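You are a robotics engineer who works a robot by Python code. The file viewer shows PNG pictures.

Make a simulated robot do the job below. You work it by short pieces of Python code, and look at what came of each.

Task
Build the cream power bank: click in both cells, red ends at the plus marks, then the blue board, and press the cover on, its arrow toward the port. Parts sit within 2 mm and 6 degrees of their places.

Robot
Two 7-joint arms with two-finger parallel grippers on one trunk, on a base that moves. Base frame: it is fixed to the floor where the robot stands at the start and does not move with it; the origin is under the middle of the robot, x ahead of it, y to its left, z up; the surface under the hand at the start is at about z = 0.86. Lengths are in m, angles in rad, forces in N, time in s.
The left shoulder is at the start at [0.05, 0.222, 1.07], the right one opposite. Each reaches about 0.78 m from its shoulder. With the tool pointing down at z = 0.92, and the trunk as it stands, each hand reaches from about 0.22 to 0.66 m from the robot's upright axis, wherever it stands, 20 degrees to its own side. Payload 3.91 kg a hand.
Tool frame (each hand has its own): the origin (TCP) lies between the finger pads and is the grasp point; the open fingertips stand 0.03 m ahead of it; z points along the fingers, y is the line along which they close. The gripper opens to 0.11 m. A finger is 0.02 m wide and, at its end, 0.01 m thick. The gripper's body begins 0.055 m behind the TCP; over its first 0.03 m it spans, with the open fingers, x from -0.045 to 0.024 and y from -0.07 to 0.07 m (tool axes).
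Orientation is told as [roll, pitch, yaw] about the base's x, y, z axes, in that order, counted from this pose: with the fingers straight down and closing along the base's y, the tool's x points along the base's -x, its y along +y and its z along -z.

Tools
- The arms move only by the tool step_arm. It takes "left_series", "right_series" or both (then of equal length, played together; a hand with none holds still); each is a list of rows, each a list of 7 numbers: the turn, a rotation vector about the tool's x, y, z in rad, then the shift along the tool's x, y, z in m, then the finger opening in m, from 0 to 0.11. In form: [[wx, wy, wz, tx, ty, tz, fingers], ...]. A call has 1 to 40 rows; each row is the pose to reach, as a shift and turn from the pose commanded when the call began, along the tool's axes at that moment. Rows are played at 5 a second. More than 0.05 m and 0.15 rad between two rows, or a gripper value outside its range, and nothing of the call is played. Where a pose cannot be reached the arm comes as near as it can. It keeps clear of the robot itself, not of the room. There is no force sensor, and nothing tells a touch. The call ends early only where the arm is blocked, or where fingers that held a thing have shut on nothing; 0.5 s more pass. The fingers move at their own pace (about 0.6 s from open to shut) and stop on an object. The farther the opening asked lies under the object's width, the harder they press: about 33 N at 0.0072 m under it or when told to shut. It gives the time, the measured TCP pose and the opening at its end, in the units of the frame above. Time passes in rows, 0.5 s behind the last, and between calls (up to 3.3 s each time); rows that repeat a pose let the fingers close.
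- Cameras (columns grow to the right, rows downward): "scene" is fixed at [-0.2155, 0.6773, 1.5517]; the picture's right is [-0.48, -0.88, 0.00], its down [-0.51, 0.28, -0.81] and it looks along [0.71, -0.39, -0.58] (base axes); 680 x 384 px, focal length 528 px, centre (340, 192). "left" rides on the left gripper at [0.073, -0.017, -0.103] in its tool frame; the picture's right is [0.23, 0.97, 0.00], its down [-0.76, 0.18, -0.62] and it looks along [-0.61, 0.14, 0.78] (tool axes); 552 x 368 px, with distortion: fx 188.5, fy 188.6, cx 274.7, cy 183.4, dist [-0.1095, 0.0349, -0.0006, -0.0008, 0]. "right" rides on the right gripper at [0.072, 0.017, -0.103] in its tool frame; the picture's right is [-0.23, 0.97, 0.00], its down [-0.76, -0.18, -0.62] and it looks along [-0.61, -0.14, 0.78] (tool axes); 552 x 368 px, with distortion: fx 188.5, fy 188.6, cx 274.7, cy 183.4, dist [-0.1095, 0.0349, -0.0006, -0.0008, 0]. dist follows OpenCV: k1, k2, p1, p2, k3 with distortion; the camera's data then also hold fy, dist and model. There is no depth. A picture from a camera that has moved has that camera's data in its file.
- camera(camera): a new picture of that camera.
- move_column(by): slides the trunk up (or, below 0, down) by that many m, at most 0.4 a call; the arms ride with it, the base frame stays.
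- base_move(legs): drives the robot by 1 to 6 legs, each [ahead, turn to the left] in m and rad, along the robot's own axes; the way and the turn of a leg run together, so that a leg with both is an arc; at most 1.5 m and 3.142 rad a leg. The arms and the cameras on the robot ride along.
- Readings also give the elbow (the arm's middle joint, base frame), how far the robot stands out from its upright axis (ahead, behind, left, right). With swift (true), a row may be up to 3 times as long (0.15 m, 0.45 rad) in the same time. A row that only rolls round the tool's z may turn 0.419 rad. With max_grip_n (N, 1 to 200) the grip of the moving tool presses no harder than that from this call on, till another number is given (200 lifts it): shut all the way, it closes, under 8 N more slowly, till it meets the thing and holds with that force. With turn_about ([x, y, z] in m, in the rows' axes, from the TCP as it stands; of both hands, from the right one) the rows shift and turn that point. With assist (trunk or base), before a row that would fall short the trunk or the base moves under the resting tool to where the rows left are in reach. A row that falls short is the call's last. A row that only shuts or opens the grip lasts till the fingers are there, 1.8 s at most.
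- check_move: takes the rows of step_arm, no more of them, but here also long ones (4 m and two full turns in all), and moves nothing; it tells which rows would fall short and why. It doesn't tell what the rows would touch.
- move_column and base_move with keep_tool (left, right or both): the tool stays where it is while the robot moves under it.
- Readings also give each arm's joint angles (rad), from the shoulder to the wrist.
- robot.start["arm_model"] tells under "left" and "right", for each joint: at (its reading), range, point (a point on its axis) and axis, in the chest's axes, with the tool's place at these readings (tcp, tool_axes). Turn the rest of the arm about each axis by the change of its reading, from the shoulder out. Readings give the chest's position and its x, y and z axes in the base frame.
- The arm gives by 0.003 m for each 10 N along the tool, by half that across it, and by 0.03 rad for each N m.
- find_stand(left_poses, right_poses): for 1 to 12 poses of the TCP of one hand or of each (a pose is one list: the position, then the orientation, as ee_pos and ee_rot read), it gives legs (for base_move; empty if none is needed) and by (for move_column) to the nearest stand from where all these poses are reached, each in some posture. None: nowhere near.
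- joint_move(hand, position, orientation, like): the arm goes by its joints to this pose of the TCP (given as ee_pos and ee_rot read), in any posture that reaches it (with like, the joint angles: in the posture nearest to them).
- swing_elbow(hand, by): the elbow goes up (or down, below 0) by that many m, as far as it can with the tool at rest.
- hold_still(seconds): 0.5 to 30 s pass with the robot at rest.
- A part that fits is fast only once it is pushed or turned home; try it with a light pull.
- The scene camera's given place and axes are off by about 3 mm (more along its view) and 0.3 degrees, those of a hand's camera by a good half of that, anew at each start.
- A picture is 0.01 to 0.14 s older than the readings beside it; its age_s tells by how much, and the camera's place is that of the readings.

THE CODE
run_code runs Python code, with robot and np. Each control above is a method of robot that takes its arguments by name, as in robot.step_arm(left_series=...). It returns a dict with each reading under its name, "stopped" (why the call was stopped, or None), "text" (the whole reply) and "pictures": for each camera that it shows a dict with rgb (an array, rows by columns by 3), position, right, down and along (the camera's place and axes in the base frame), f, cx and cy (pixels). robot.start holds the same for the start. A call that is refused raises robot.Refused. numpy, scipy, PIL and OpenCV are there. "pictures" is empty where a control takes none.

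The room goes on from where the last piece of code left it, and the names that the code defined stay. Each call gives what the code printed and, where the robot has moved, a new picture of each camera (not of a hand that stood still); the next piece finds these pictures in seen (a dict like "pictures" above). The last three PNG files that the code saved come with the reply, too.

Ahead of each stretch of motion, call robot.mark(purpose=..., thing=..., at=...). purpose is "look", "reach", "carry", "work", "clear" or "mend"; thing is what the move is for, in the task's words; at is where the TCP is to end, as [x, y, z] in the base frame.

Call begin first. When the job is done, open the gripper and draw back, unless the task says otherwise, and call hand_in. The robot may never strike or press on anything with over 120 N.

Request:
begin()

```text
The code runs in /workdir/runs/start0.
time_s: 0.0
left_ee_pos: [0.2588, 0.3095, 1.1849]
left_ee_rot: [-0.001, 0.001, 0.0]
left_finger_gap: 0.1094
left_joint angles: [0.138, 2.201, 0.597, 1.873, -0.679, 1.944, -2.501]
left_elbow: [0.0394, 0.4544, 1.2546]
right_ee_pos: [0.3396, 0.0135, 1.1013]
right_ee_rot: [0.0, 0.001, 0.001]
right_finger_gap: 0.1101
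right_joint angles: [1.859, 0.136, -1.138, 1.609, -1.236, 2.011, -1.531]
right_elbow: [0.3343, -0.2434, 1.1609]
trunk travel left (down, up): [-0.312, 0.17]
robot x, y, heading: [0.0016, -0.002, 0.003]
stands out: [0.4, 0.293, 0.531, 0.306]
chest position: [-0.0006, -0.0001, 1.0695]
chest axes: [[1.0, 0.0, 0.0], [0.0, 1.0, 0.0], [0.0, 0.0, 1.0]]
at 0 s; pictures: scene, right, left
```

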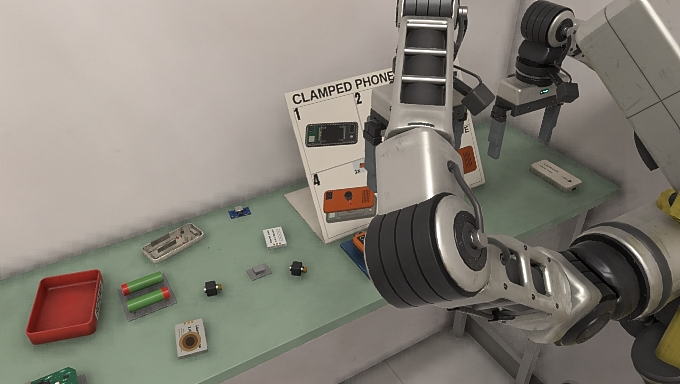

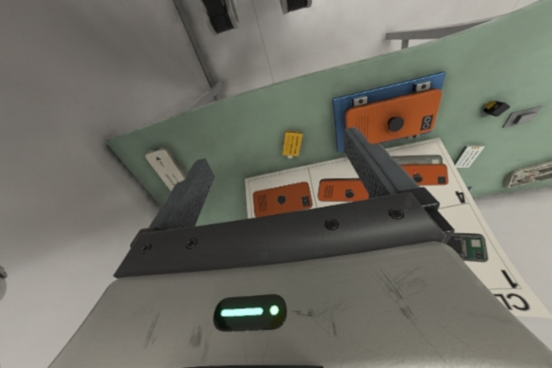

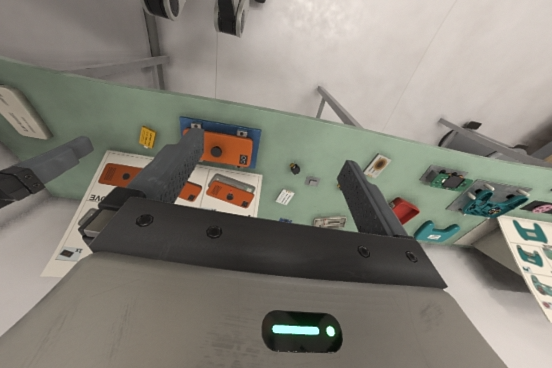

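```python
from PIL import Image
import cv2, json
print(robot.start.keys())
P=robot.start['pictures']
for k,v in P.items(): print(k,{a:b for a,b in v.items() if a!='rgb'})
print(robot.start['text'])
print(robot.start['arm_model'])
def crop(p,box,s,name):
    im=Image.fromarray(p['rgb']).crop(box); im=im.resize((im.width*s,im.height*s),Image.LANCZOS); im.save(name)
crop(P['scene'],(100,190,320,370),6,'a.png')
crop(P['scene'],(480,120,640,230),7,'b.png')
crop(P['left'],(250,120,552,300),4,'c.png')
```

```text
dict_keys(['stopped', 'text', 'time_s', 'left_ee_pos', 'left_ee_rot', 'left_finger_gap', 'left_joint angles', 'left_elbow', 'right_ee_pos', 'right_ee_rot', 'right_finger_gap', 'right_joint angles', 'right_elbow', 'trunk travel left (down, up)', 'robot x, y, heading', 'stands out', 'chest position', 'chest axes', 'pictures', 'arm_model'])
scene {'position': array([-0.2155,  0.6773,  1.5517]), 'right': array([-0.4774, -0.8787,  0.    ]), 'down': array([-0.5113,  0.2778, -0.8133]), 'along': array([ 0.7146, -0.3883, -0.5819]), 'f': 527.5, 'cx': 340.0, 'cy': 192.0, 'age_s': 0.104}
right {'position': array([0.2687, 0.0301, 1.2041]), 'right': array([0.2271, 0.9739, 0.0011]), 'down': array([ 0.7611, -0.1781,  0.6237]), 'along': array([ 0.6076, -0.1407, -0.7817]), 'f': 188.5, 'cx': 274.7, 'cy': 183.4, 'fy': 188.6, 'dist': array([-0.1095,  0.0349, -0.0006, -0.0008,  0.    ]), 'model': 'radial', 'age_s': 0.108}
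left {'position': array([0.1856, 0.2939, 1.2873]), 'right': array([-2.276e-01,  9.738e-01,  6.000e-04]), 'down': array([0.7612, 0.1774, 0.6238]), 'along': array([ 0.6073,  0.1424, -0.7816]), 'f': 188.5, 'cx': 274.7, 'cy': 183.4, 'fy': 188.6, 'dist': array([-0.1095,  0.0349, -0.0006, -0.0008,  0.    ]), 'model': 'radial', 'age_s': 0.105}
time_s: 0.0
left_ee_pos: [0.2588, 0.3095, 1.1849]
left_ee_rot: [-0.001, 0.001, 0.0]
left_finger_gap: 0.1094
left_joint angles: [0.138, 2.201, 0.597, 1.873, -0.679, 1.944, -2.501]
left_elbow: [0.0394, 0.4544, 1.2546]
right_ee_pos: [0.3396, 0.0135, 1.1013]
right_ee_rot: [0.0, 0.001, 0.001]
right_finger_gap: 0.1101
right_joint angles: [1.859, 0.136, -1.138, 1.609, -1.236, 2.011, -1.531]
right_elbow: [0.3343, -0.2434, 1.1609]
trunk travel left (down, up): [-0.312, 0.17]
robot x, y, heading: [0.0016, -0.002, 0.003]
stands out: [0.4, 0.293, 0.531, 0.306]
chest position: [-0.0006, -0.0001, 1.0695]
chest axes: [[1.0, 0.0, 0.0], [0.0, 1.0, 0.0], [0.0, 0.0, 1.0]]
{'left': {'at': [0.1384, 2.20016, 0.59673, 1.87291, -0.67928, 1.94447, -2.50106], 'range': [[-1.15192, 2.96706], [-0.40143, 2.56563], [-2.56563, 2.56563], [0.03491, 2.51327], [-2.86234, 2.86234], [-2.00713, 2.00713], [-3.00197, 3.00197]], 'point': [[0.05, 0.1578, 0.0], [0.05, 0.2222, 0.0], [0.0428, 0.2944, 0.0521], [0.041, 0.4562, 0.1848], [0.1127, 0.4184, 0.2329], [0.2589, 0.3094, 0.3044], [0.2589, 0.3094, 0.2494]], 'axis': [[0.0, -1.0, 0.0], [0.9904, 0.0, 0.1379], [0.0812, -0.8084, -0.583], [0.6488, 0.4869, -0.5848], [-0.7465, 0.5563, -0.365], [0.5975, 0.8019, 0.0002], [-0.0002, -0.0001, 1.0]], 'slides': [False, False, False, False, False, False, False], 'tcp': [0.259, 0.3095, 0.1144], 'tool_axes': [[-1.0, -0.0002, -0.0002], [-0.0002, 1.0, 0.0001], [0.0002, 0.0001, -1.0]]}, 'right': {'at':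 [1.8586, 0.13631, -1.13848, 1.60884, -1.23552, 2.00992, -1.53013], 'range': [[-1.15192, 2.96706], [-0.40143, 2.56563], [-2.56563, 2.56563], [0.03491, 2.51327], [-2.86234, 2.86234], [-2.00713, 2.00713], [-3.00197, 3.00197]], 'point': [[0.05, -0.1578, 0.0], [0.05, -0.2222, 0.0], [0.1348, -0.2344, 0.0251], [0.3327, -0.2447, 0.0924], [0.3483, -0.1634, 0.1376], [0.3411, 0.0137, 0.221], [0.3411, 0.0137, 0.166]], 'axis': [[0.0, -1.0, 0.0], [0.2838, 0.0, -0.9589], [0.95, -0.1358, 0.2811], [-0.3122, -0.415, 0.8546], [-0.0367, 0.9041, 0.4257], [-0.9992, -0.0407, 0.0002], [-0.0002, 0.0006, -1.0]], 'slides': [False, False, False, False, False, False, False], 'tcp': [0.3411, 0.0138, 0.031], 'tool_axes': [[-1.0, 0.0, 0.0002], [0.0, 1.0, 0.0006], [-0.0002, 0.0006, -1.0]]}}
at 0 s; pictures: a.png, b.png, c.png
```

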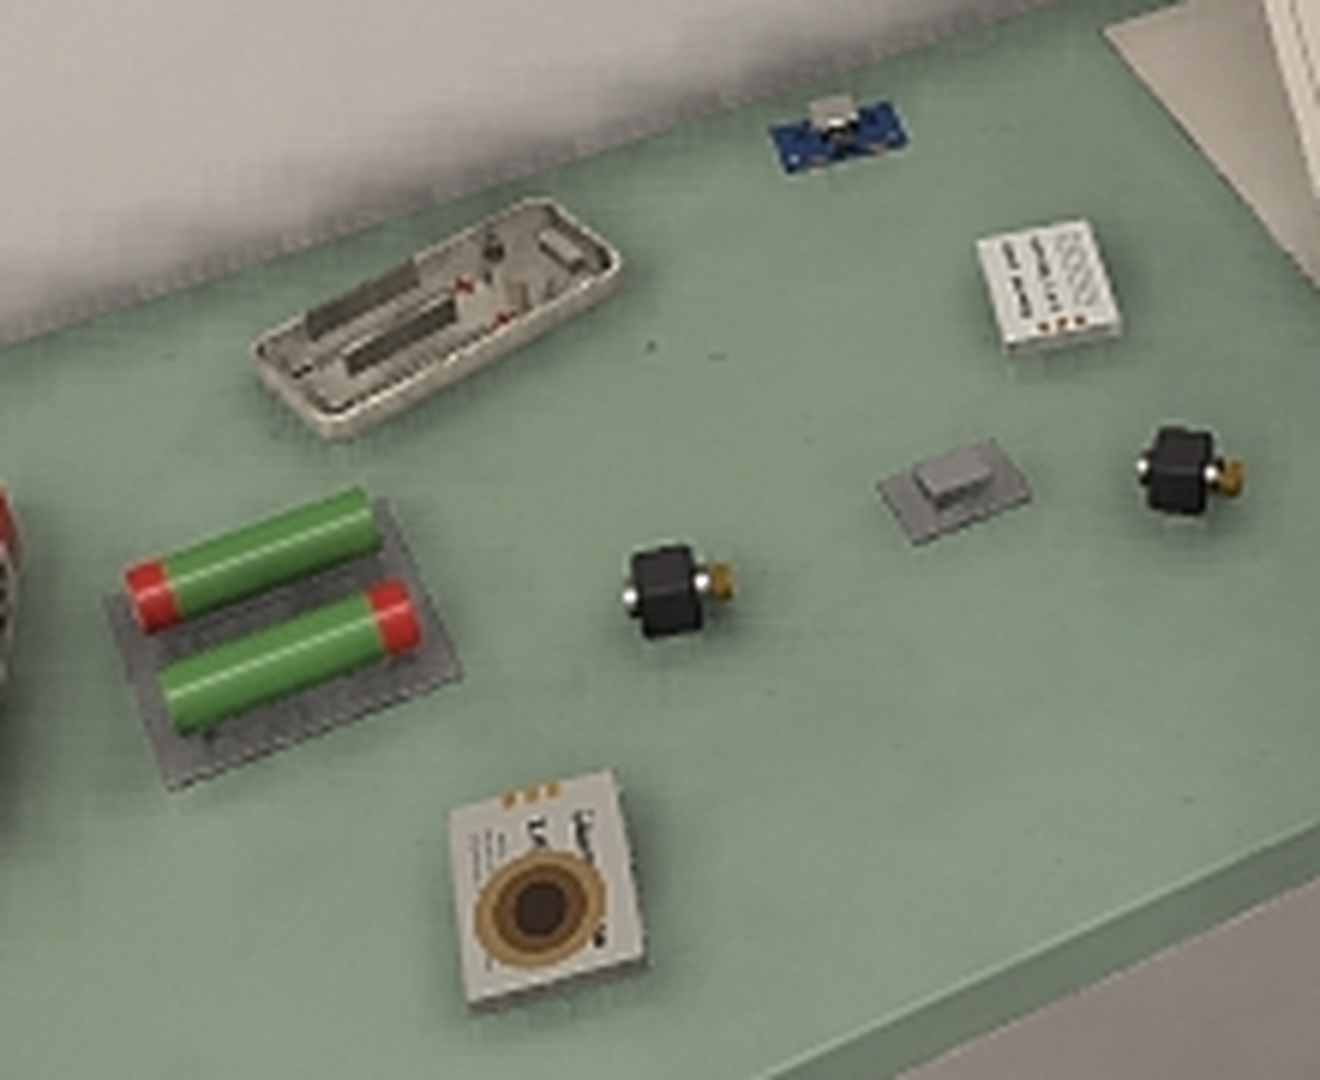

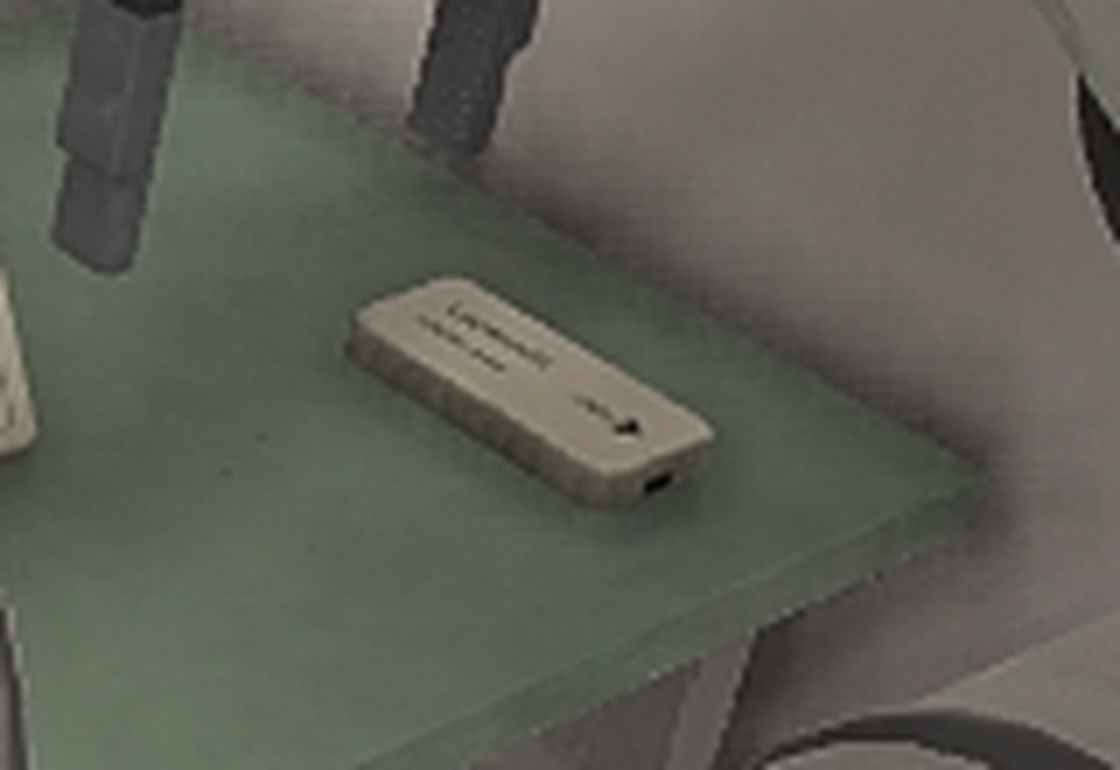

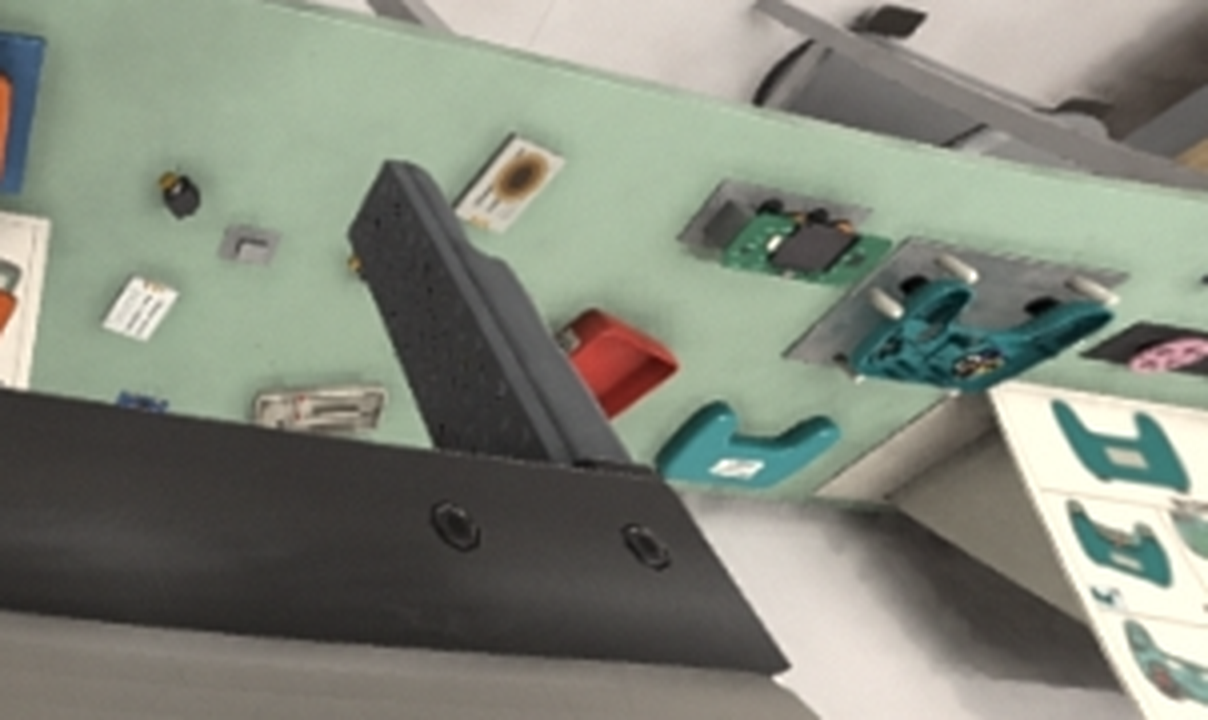

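```python
from scipy.spatial.transform import Rotation as Rot
from scipy.optimize import least_squares
np.set_printoptions(precision=4,suppress=True,linewidth=160)
def Kd(p):
    K=np.array([[p['f'],0,p['cx']],[0,p.get('fy',p['f']),p['cy']],[0,0,1.]]); d=np.array(p.get('dist',np.zeros(5)),float); return K,d
def Rc(p):
    R=np.array([p['right'],p['down'],p['along']]).T
    u,s,vt=np.linalg.svd(R); return u@vt
def ray(p,uv):
    K,d=Kd(p)
    n=cv2.undistortPointsIter(np.array(uv,float).reshape(-1,1,2),K,d,None,None,(cv2.TERM_CRITERIA_COUNT|cv2.TERM_CRITERIA_EPS,100,1e-9)).reshape(-1,2)
    r=np.c_[n,np.ones(len(n))]@Rc(p).T
    return r/np.linalg.norm(r,axis=1)[:,None]
def onz(p,uv,z):
    r=ray(p,uv); o=np.array(p['position']); return o+r*((z-o[2])/r[:,2])[:,None]
def proj(p,X):
    K,d=Kd(p); Xc=(np.array(X,float).reshape(-1,3)-p['position'])@Rc(p)
    return cv2.projectPoints(Xc,np.zeros(3),np.zeros(3),K,d)[0].reshape(-1,2)
def tri(obs):
    A=np.zeros((3,3));b=np.zeros(3)
    for p,uv in obs:
        r=ray(p,uv)[0];M=np.eye(3)-np.outer(r,r);A+=M;b+=M@p['position']
    X=np.linalg.solve(A,b); return X,[proj(p,X)[0]-uv for p,uv in obs]
S0,L0,R0=P['scene'],P['left'],P['right']
def cp(pts,box,s): return (np.array(pts,float)+0.5)/s-0.5+np.array(box[:2])
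bA=(100,190,320,370)
print('shell',onz(S0,cp([(250,348),(545,192),(628,260),(332,425)],bA,6),0.872))
print('board',onz(S0,cp([(768,127),(893,100),(911,143),(787,172)],bA,6),0.863))
print('cell1',onz(S0,cp([(140,598),(372,518)],bA,6),0.874))
print('cell2',onz(S0,cp([(172,698),(410,615)],bA,6),0.874))
print('cover',onz(S0,cp([(347,315),(455,272),(722,435),(605,482)],(480,120),7),0.872))
print('table',onz(S0,[(0,280),(280,185),(200,380),(620,187)],0.86))
print(tri([(S0,cp([(838,140)],bA,6)[0]),(L0,cp([(140,405)],(250,120),4)[0])]))
print(tri([(S0,cp([(540,908)],bA,6)[0]),(L0,cp([(520,175)],(250,120),4)[0])]))
print(tri([(S0,cp([(953,468)],bA,6)[0]),(L0,cp([(252,248)],(250,120),4)[0])]))
crop(P['right'],(120,120,220,220),8,'a.png')
crop(P['scene'],(260,40,520,290),4,'b.png')
crop(P['right'],(420,80,552,220),7,'c.png')
```

```text
shell [[0.6404 0.6489 0.872 ]
 [0.6741 0.5435 0.872 ]
 [0.6253 0.5291 0.872 ]
 [0.5912 0.6338 0.872 ]]
board [[0.6845 0.4618 0.863 ]
 [0.6783 0.417  0.863 ]
 [0.6514 0.4203 0.863 ]
 [0.6565 0.4643 0.863 ]]
cell1 [[0.5409 0.7    0.874 ]
 [0.5417 0.6326 0.874 ]]
cell2 [[0.4965 0.6992 0.874 ]
 [0.4964 0.6323 0.874 ]]
cover [[ 0.5025 -0.2269  0.872 ]
 [ 0.5051 -0.2801  0.872 ]
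 [ 0.3908 -0.281   0.872 ]
 [ 0.3901 -0.2267  0.872 ]]
table [[ 0.6877  0.8936  0.86  ]
 [ 0.724   0.3236  0.86  ]
 [ 0.3075  0.6328  0.86  ]
 [ 0.3459 -0.3555  0.86  ]]
(array([0.6679, 0.442 , 0.8621]), [array([-0.1729, -0.3699]), array([ 0.0024, -0.255 ])])
(array([0.3768, 0.6278, 0.8722]), [array([-0.2403, -0.2964]), array([-0.0352, -0.2232])])
(array([0.4767, 0.4712, 0.8748]), [array([0.2294, 0.2994]), array([0.0355, 0.2453])])
at 0 s; pictures: a.png, b.png, c.png
```

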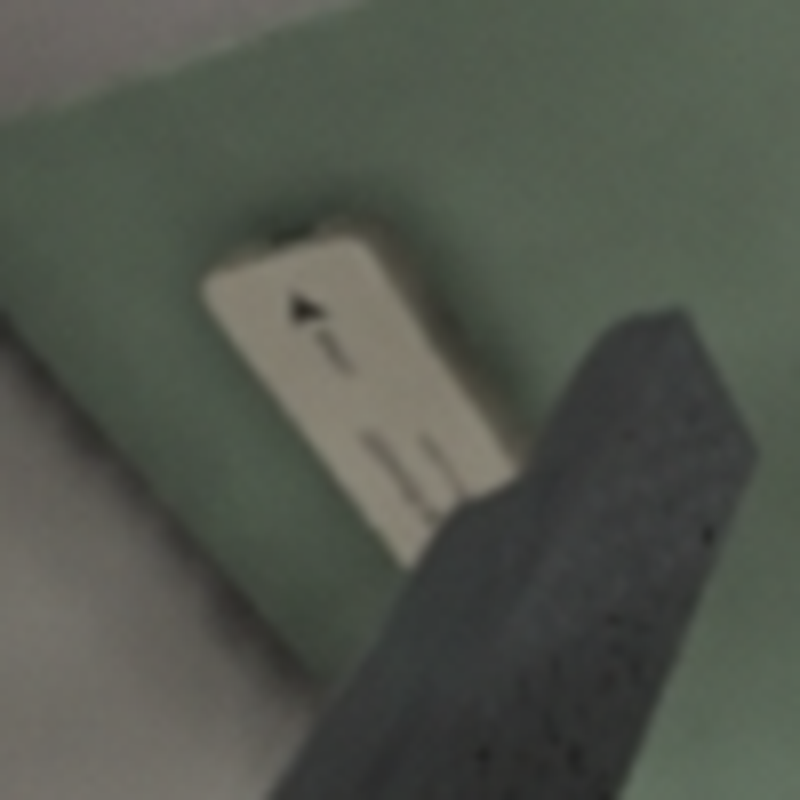

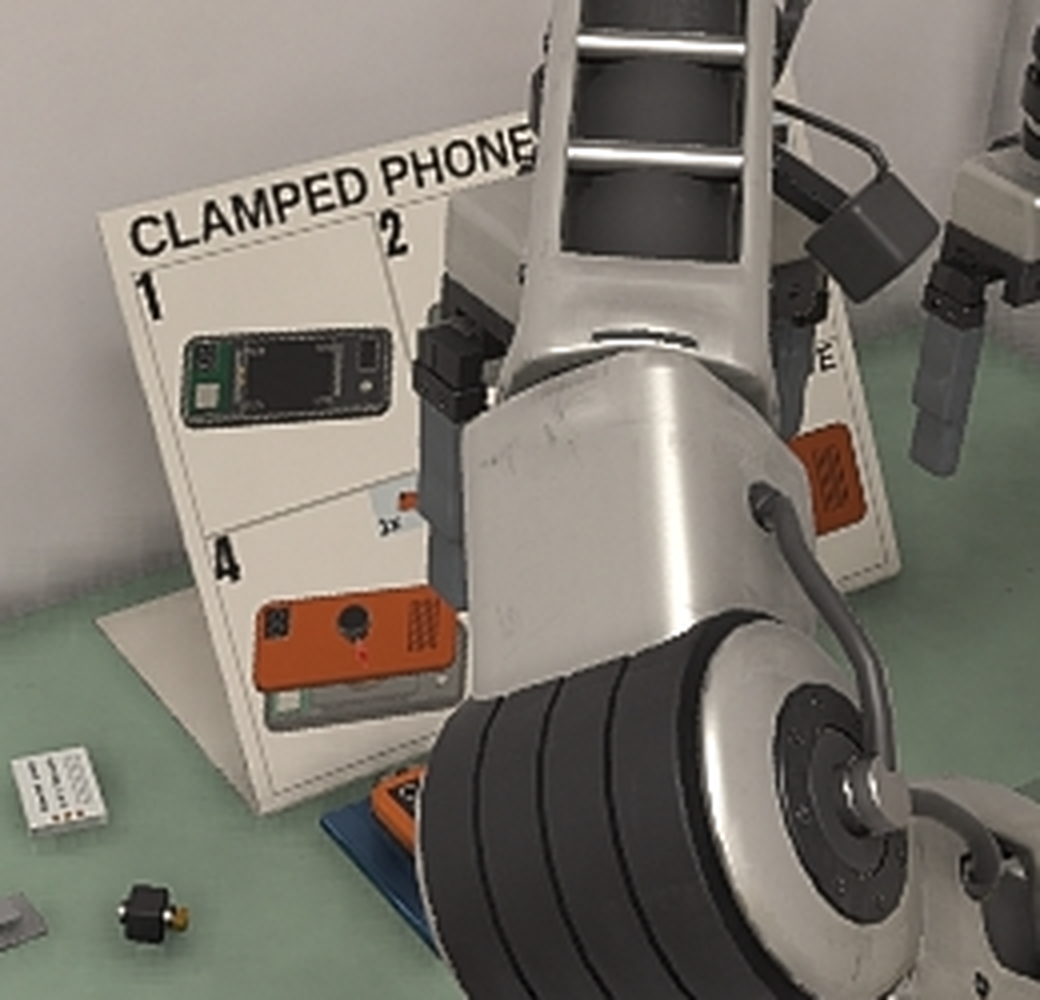

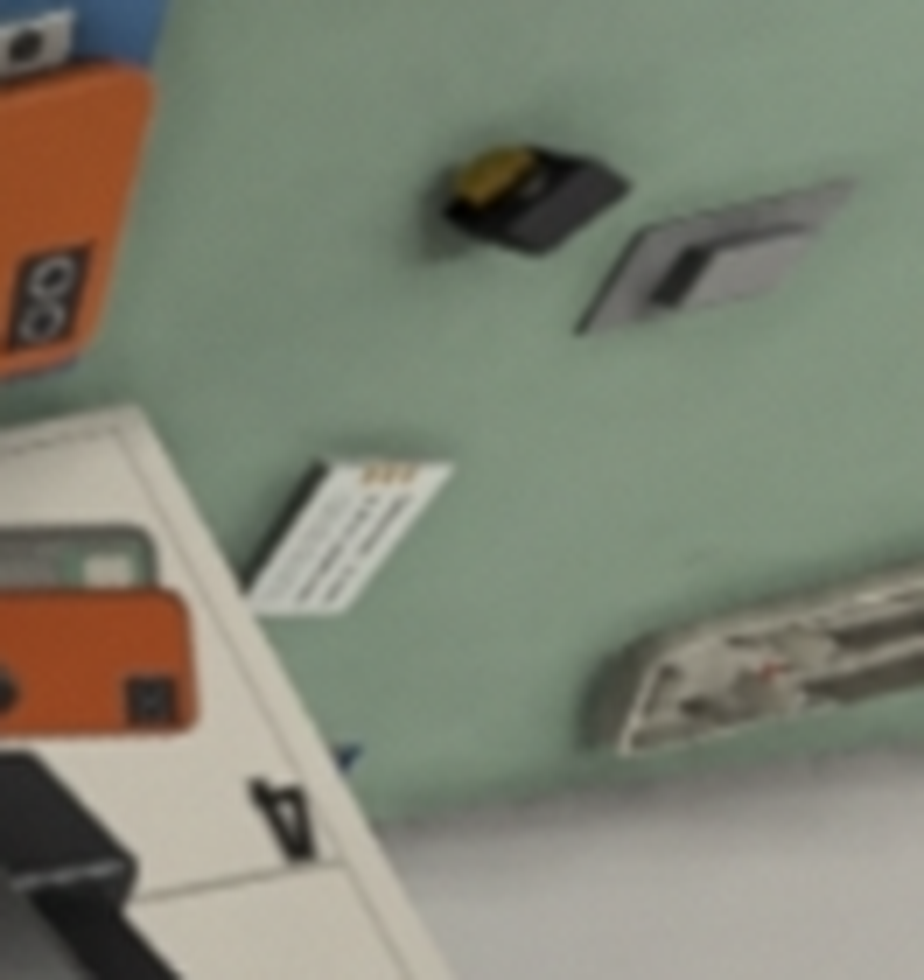

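```python
def topview(p,z,xr,yr,res,name=None,grid=0.05,interp=cv2.INTER_CUBIC):
    # image up = +x, left = +y
    xs=np.arange(xr[1],xr[0],-res); ys=np.arange(yr[1],yr[0],-res)
    X,Y=np.meshgrid(xs,ys,indexing='ij'); Pn=np.c_[X.ravel(),Y.ravel(),np.full(X.size,z)]
    Xc=(Pn-p['position'])@Rc(p); K,d=Kd(p)
    x=Xc[:,0]/Xc[:,2];y=Xc[:,1]/Xc[:,2];r2=x*x+y*y;g=1+d[0]*r2+d[1]*r2*r2
    xd=x*g+2*d[2]*x*y+d[3]*(r2+2*x*x); yd=y*g+d[2]*(r2+2*y*y)+2*d[3]*x*y
    u=(K[0,0]*xd+K[0,2]);v=(K[1,1]*yd+K[1,2]);u[Xc[:,2]<=0]=-10
    im=cv2.remap(np.ascontiguousarray(p['rgb']),u.reshape(X.shape).astype('f4'),v.reshape(X.shape).astype('f4'),interp)
    if grid:
        for gx in np.arange(np.ceil(xr[0]/grid)*grid,xr[1],grid):
            r=int(round((xr[1]-gx)/res)); cv2.putText(im,'%.3f'%gx,(0,r-2),0,0.4,(255,255,0),1)
            for gy in np.arange(np.ceil(yr[0]/grid)*grid,yr[1],grid):
                c=int(round((yr[1]-gy)/res)); cv2.drawMarker(im,(c,r),(255,255,0),cv2.MARKER_CROSS,5,1)
        for gy in np.arange(np.ceil(yr[0]/grid)*grid,yr[1],grid):
            c=int(round((yr[1]-gy)/res)); cv2.putText(im,'%.3f'%gy,(c-18,12),0,0.4,(255,255,0),1)
    if name: Image.fromarray(im).save(name)
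    return im
topview(S0,0.86,(0.2,0.9),(-0.5,1.0),0.001,'a.png',0.1)
topview(L0,0.0,(-0.3,1.2),(-0.6,1.6),0.0015,'b.png',0.1)
crop(L0,(0,0,552,200),3,'c.png')
```

```text
at 0 s; pictures: a.png, b.png, c.png
```

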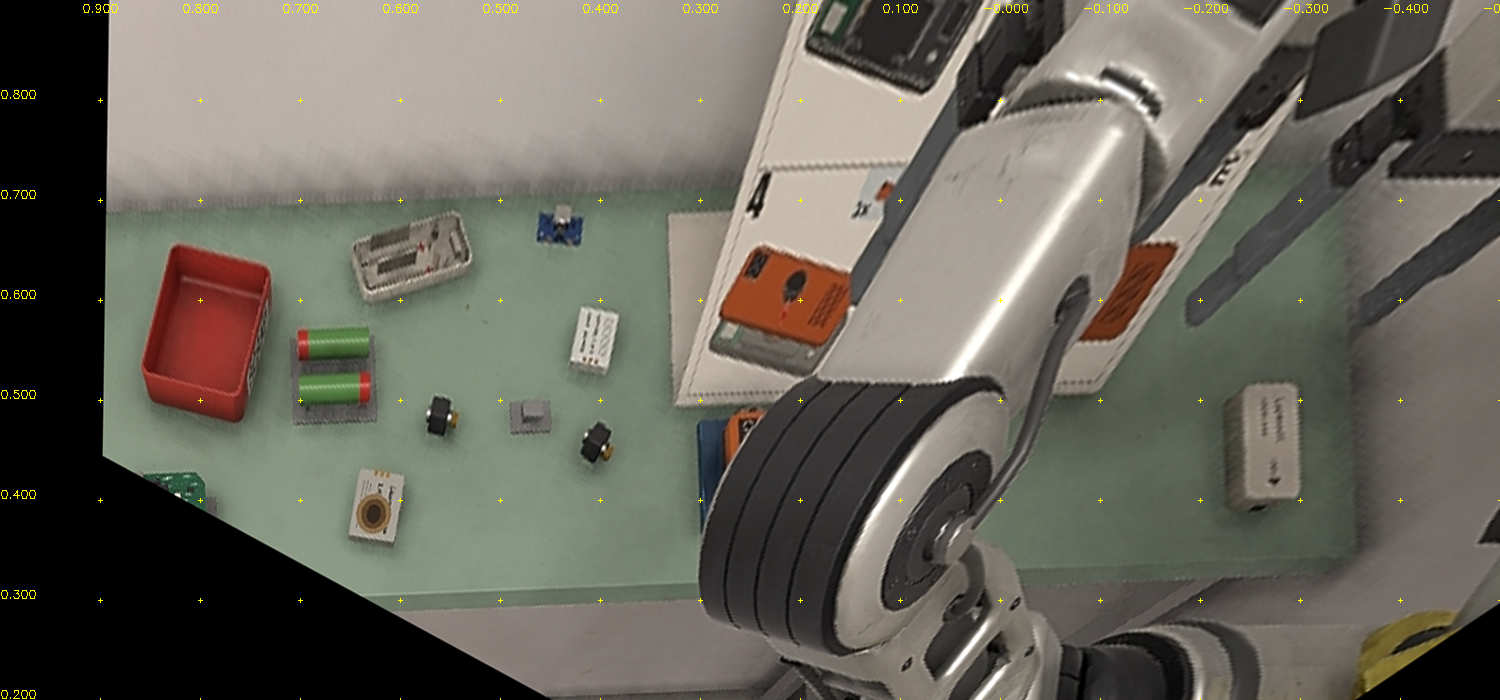

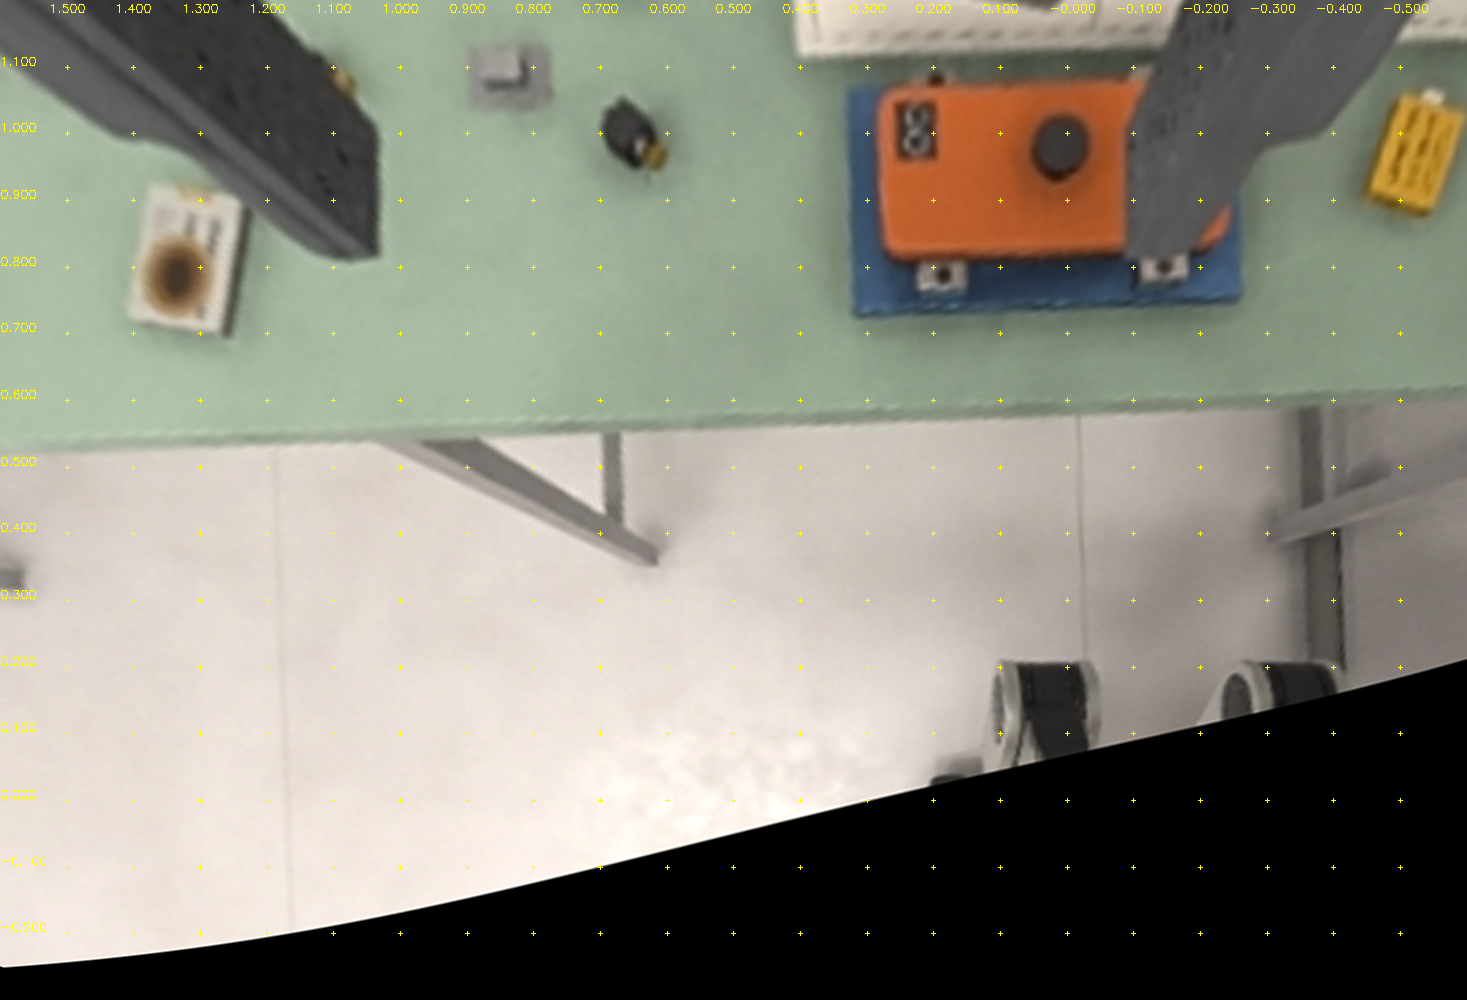

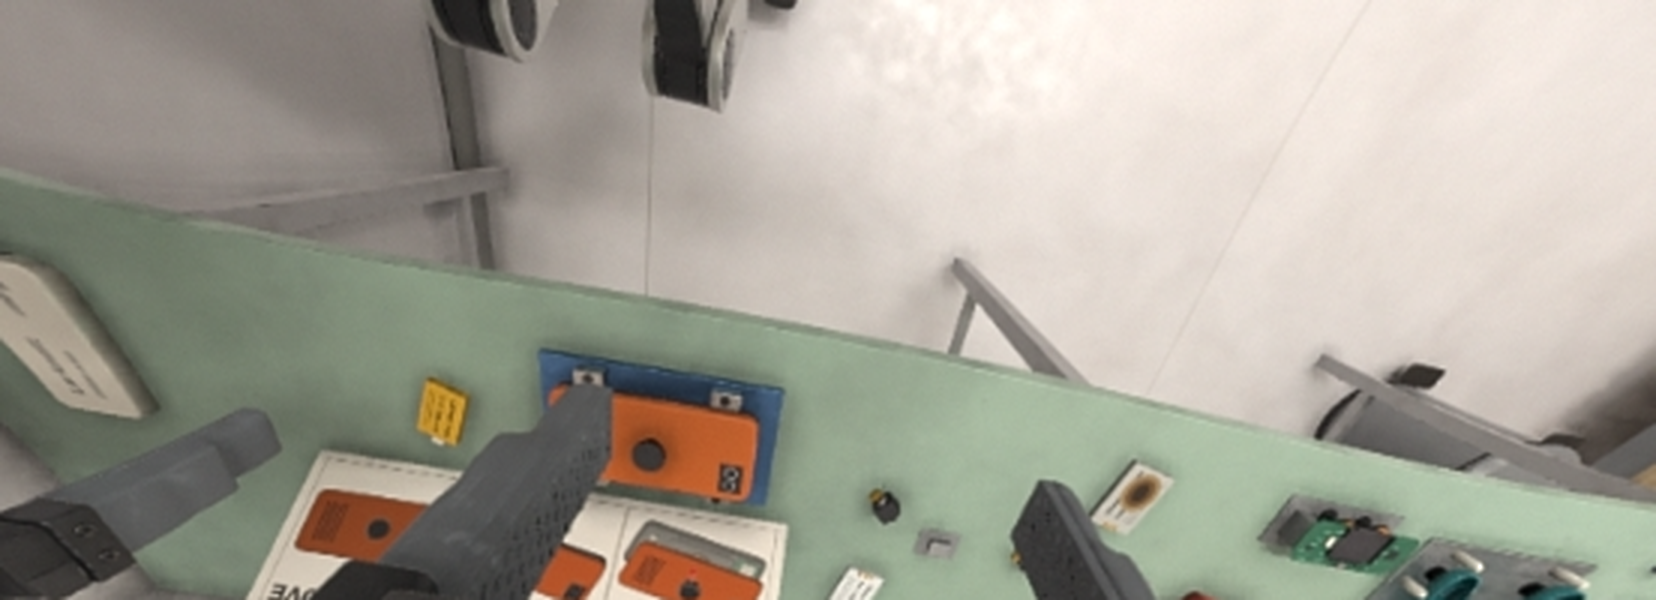

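```python
def cam(name,n=1):
    ps=[robot.camera(camera=name)['pictures'][name] for i in range(n)]
    p=dict(ps[-1]); p['rgb']=np.clip(np.mean([q['rgb'].astype(float) for q in ps],0)+0.5,0,255).astype('u1'); return p
r=robot.camera(camera='scene'); print(r['text'])
print(np.abs(r['pictures']['scene']['rgb'].astype(int)-S0['rgb']).mean())
def cropc(p,box,s,name):
    a=p['rgb'][box[1]:box[3],box[0]:box[2]].astype(float); lo,hi=np.percentile(a,[1,99.5]); a=np.clip((a-lo)/(hi-lo),0,1)*255
    im=Image.fromarray(a.astype('u1')); im.resize((im.width*s,im.height*s),Image.LANCZOS).save(name)
cropc(S0,(440,0,680,384),3,'a.png')
cropc(R0,(0,0,552,368),3,'b.png')
cropc(L0,(400,100,552,368),4,'c.png')
print(robot.check_move(right_series=[[0,0,0,-0.107,-0.267,0.2,0.08]])['text'])
```

```text
taken
0.8150211907679739
every row is in reach
at 0 s; pictures: scene, a.png, b.png, c.png
```

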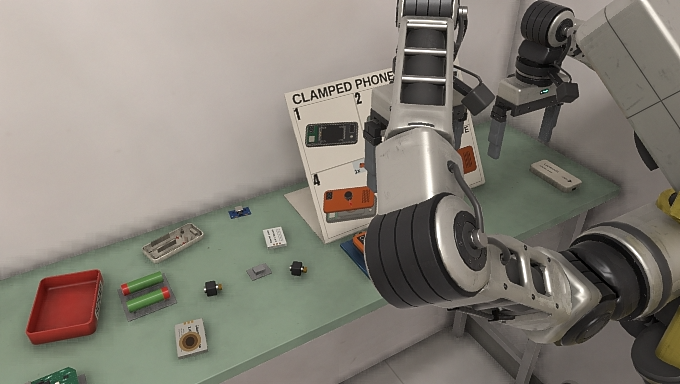

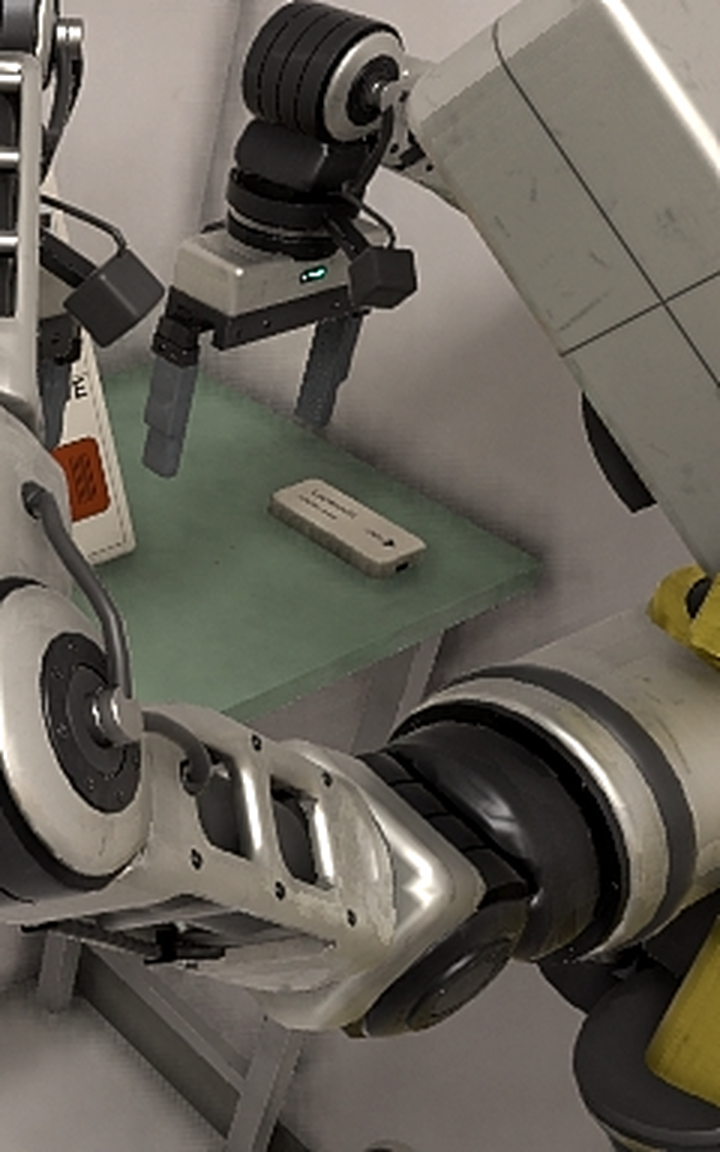

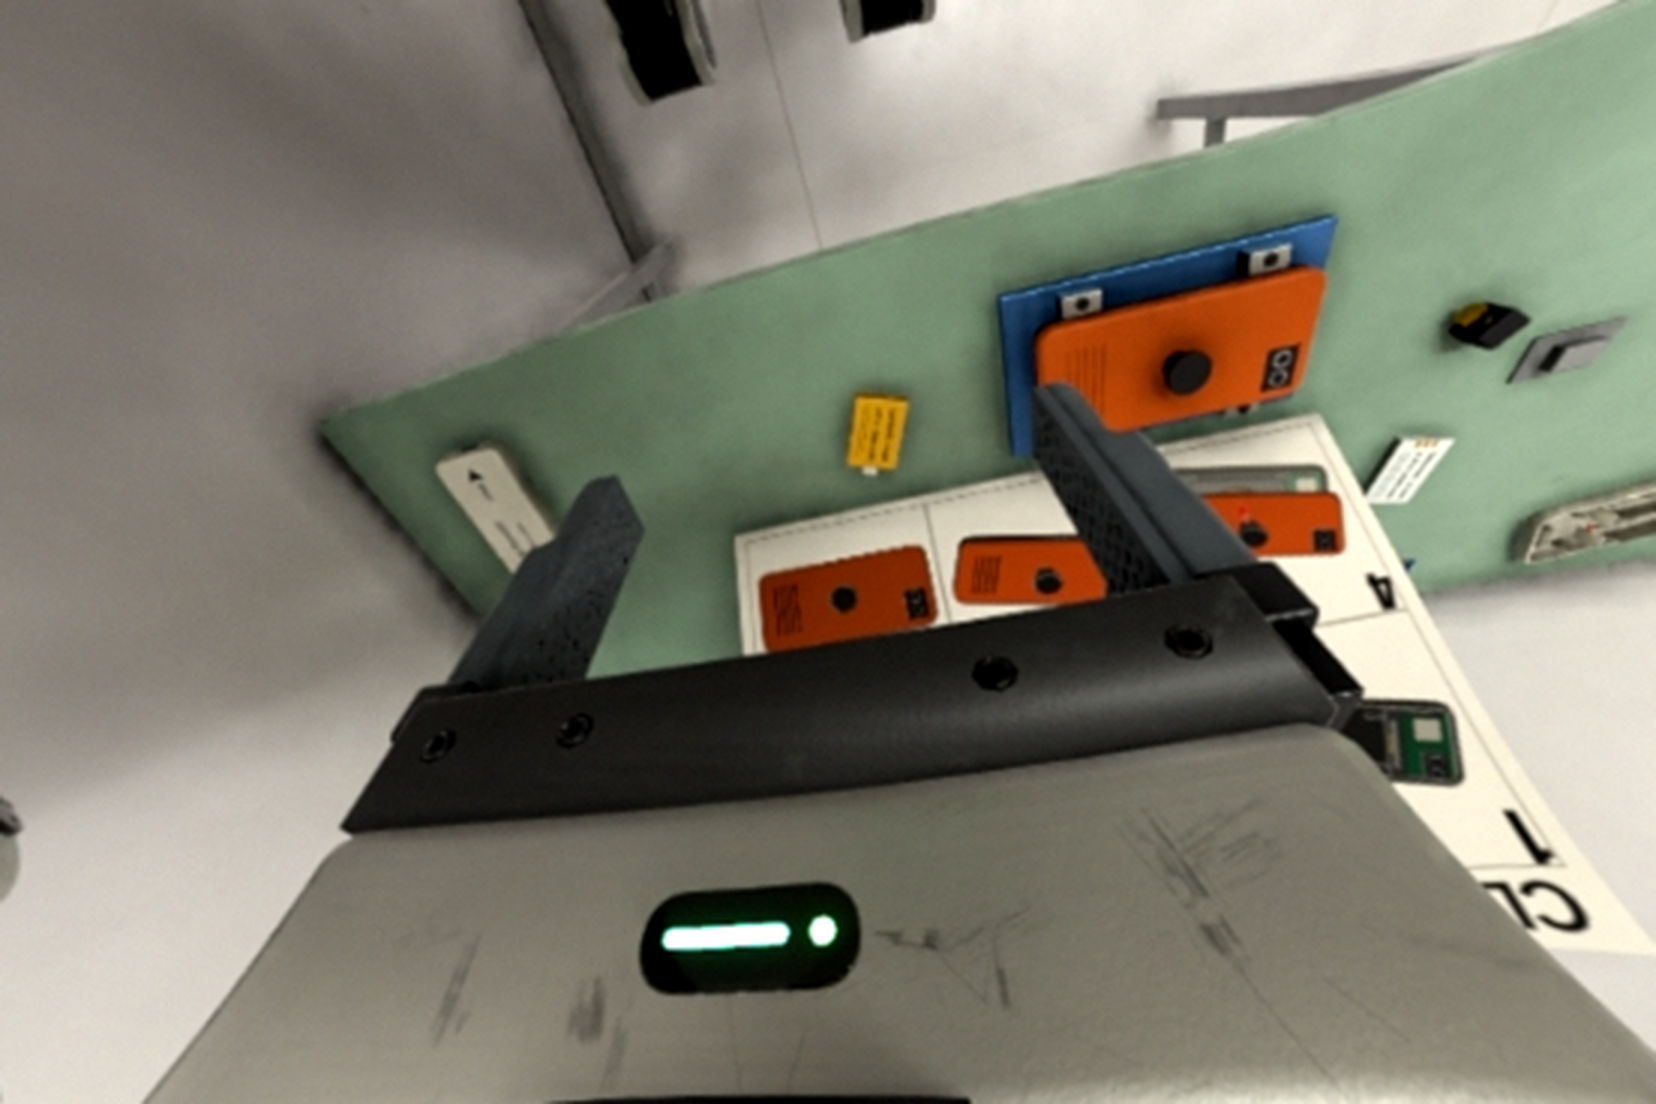

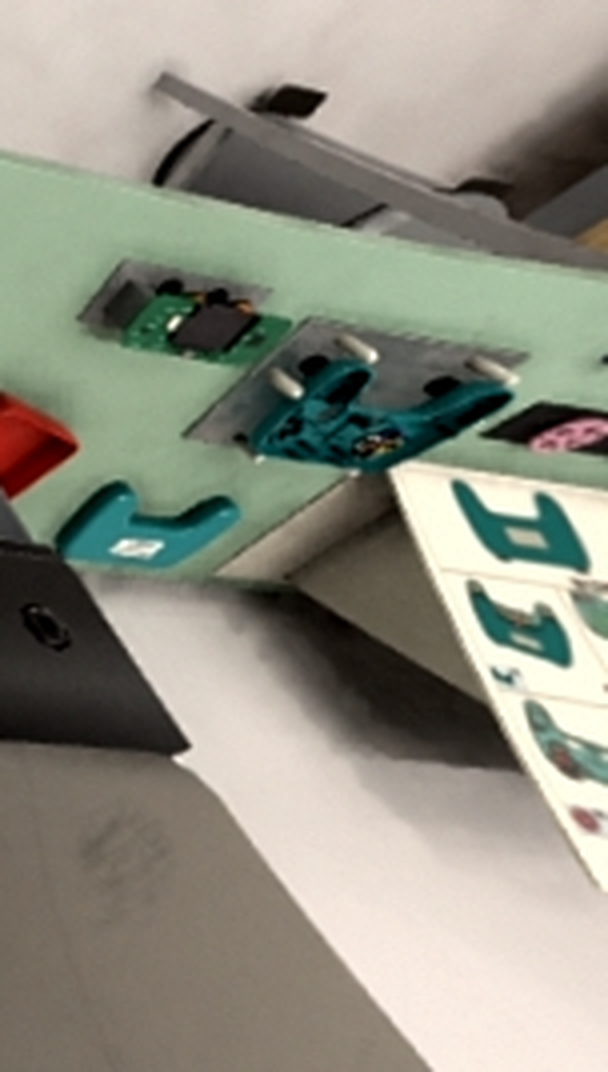

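```python
S1=cam('scene',6)
cropc(S1,(320,290,560,384),6,'a.png')
topview(S1,0.0,(0.1,1.0),(-0.7,0.4),0.001,'b.png',0.1)
o=S0['position']
for uv in cp([(240,5),(215,170),(190,330)],(440,0),3):
    r=ray(S0,uv)[0]
    print([ (o+r*(y-o[1])/r[1]) for y in (-0.345,-0.36,-0.375)])
# card top-left corner
print(tri([(S0,np.array([285,93.])),(R0,np.array([553,318.]))]))
cropc(S1,(120,190,290,280),8,'c.png')
```

```text
[array([ 0.7404, -0.345 ,  1.1782]), array([ 0.7545, -0.36  ,  1.1727]), array([ 0.7685, -0.375 ,  1.1672])]
[array([ 0.7326, -0.345 ,  1.0403]), array([ 0.7465, -0.36  ,  1.0328]), array([ 0.7604, -0.375 ,  1.0253])]
[array([ 0.725 , -0.345 ,  0.8903]), array([ 0.7388, -0.36  ,  0.8806]), array([ 0.7526, -0.375 ,  0.8709])]
(array([0.6423, 0.3295, 1.1245]), [array([-0.0012, -0.3923]), array([-0.5728, -0.7844])])
at 0 s; pictures: a.png, b.png, c.png
```

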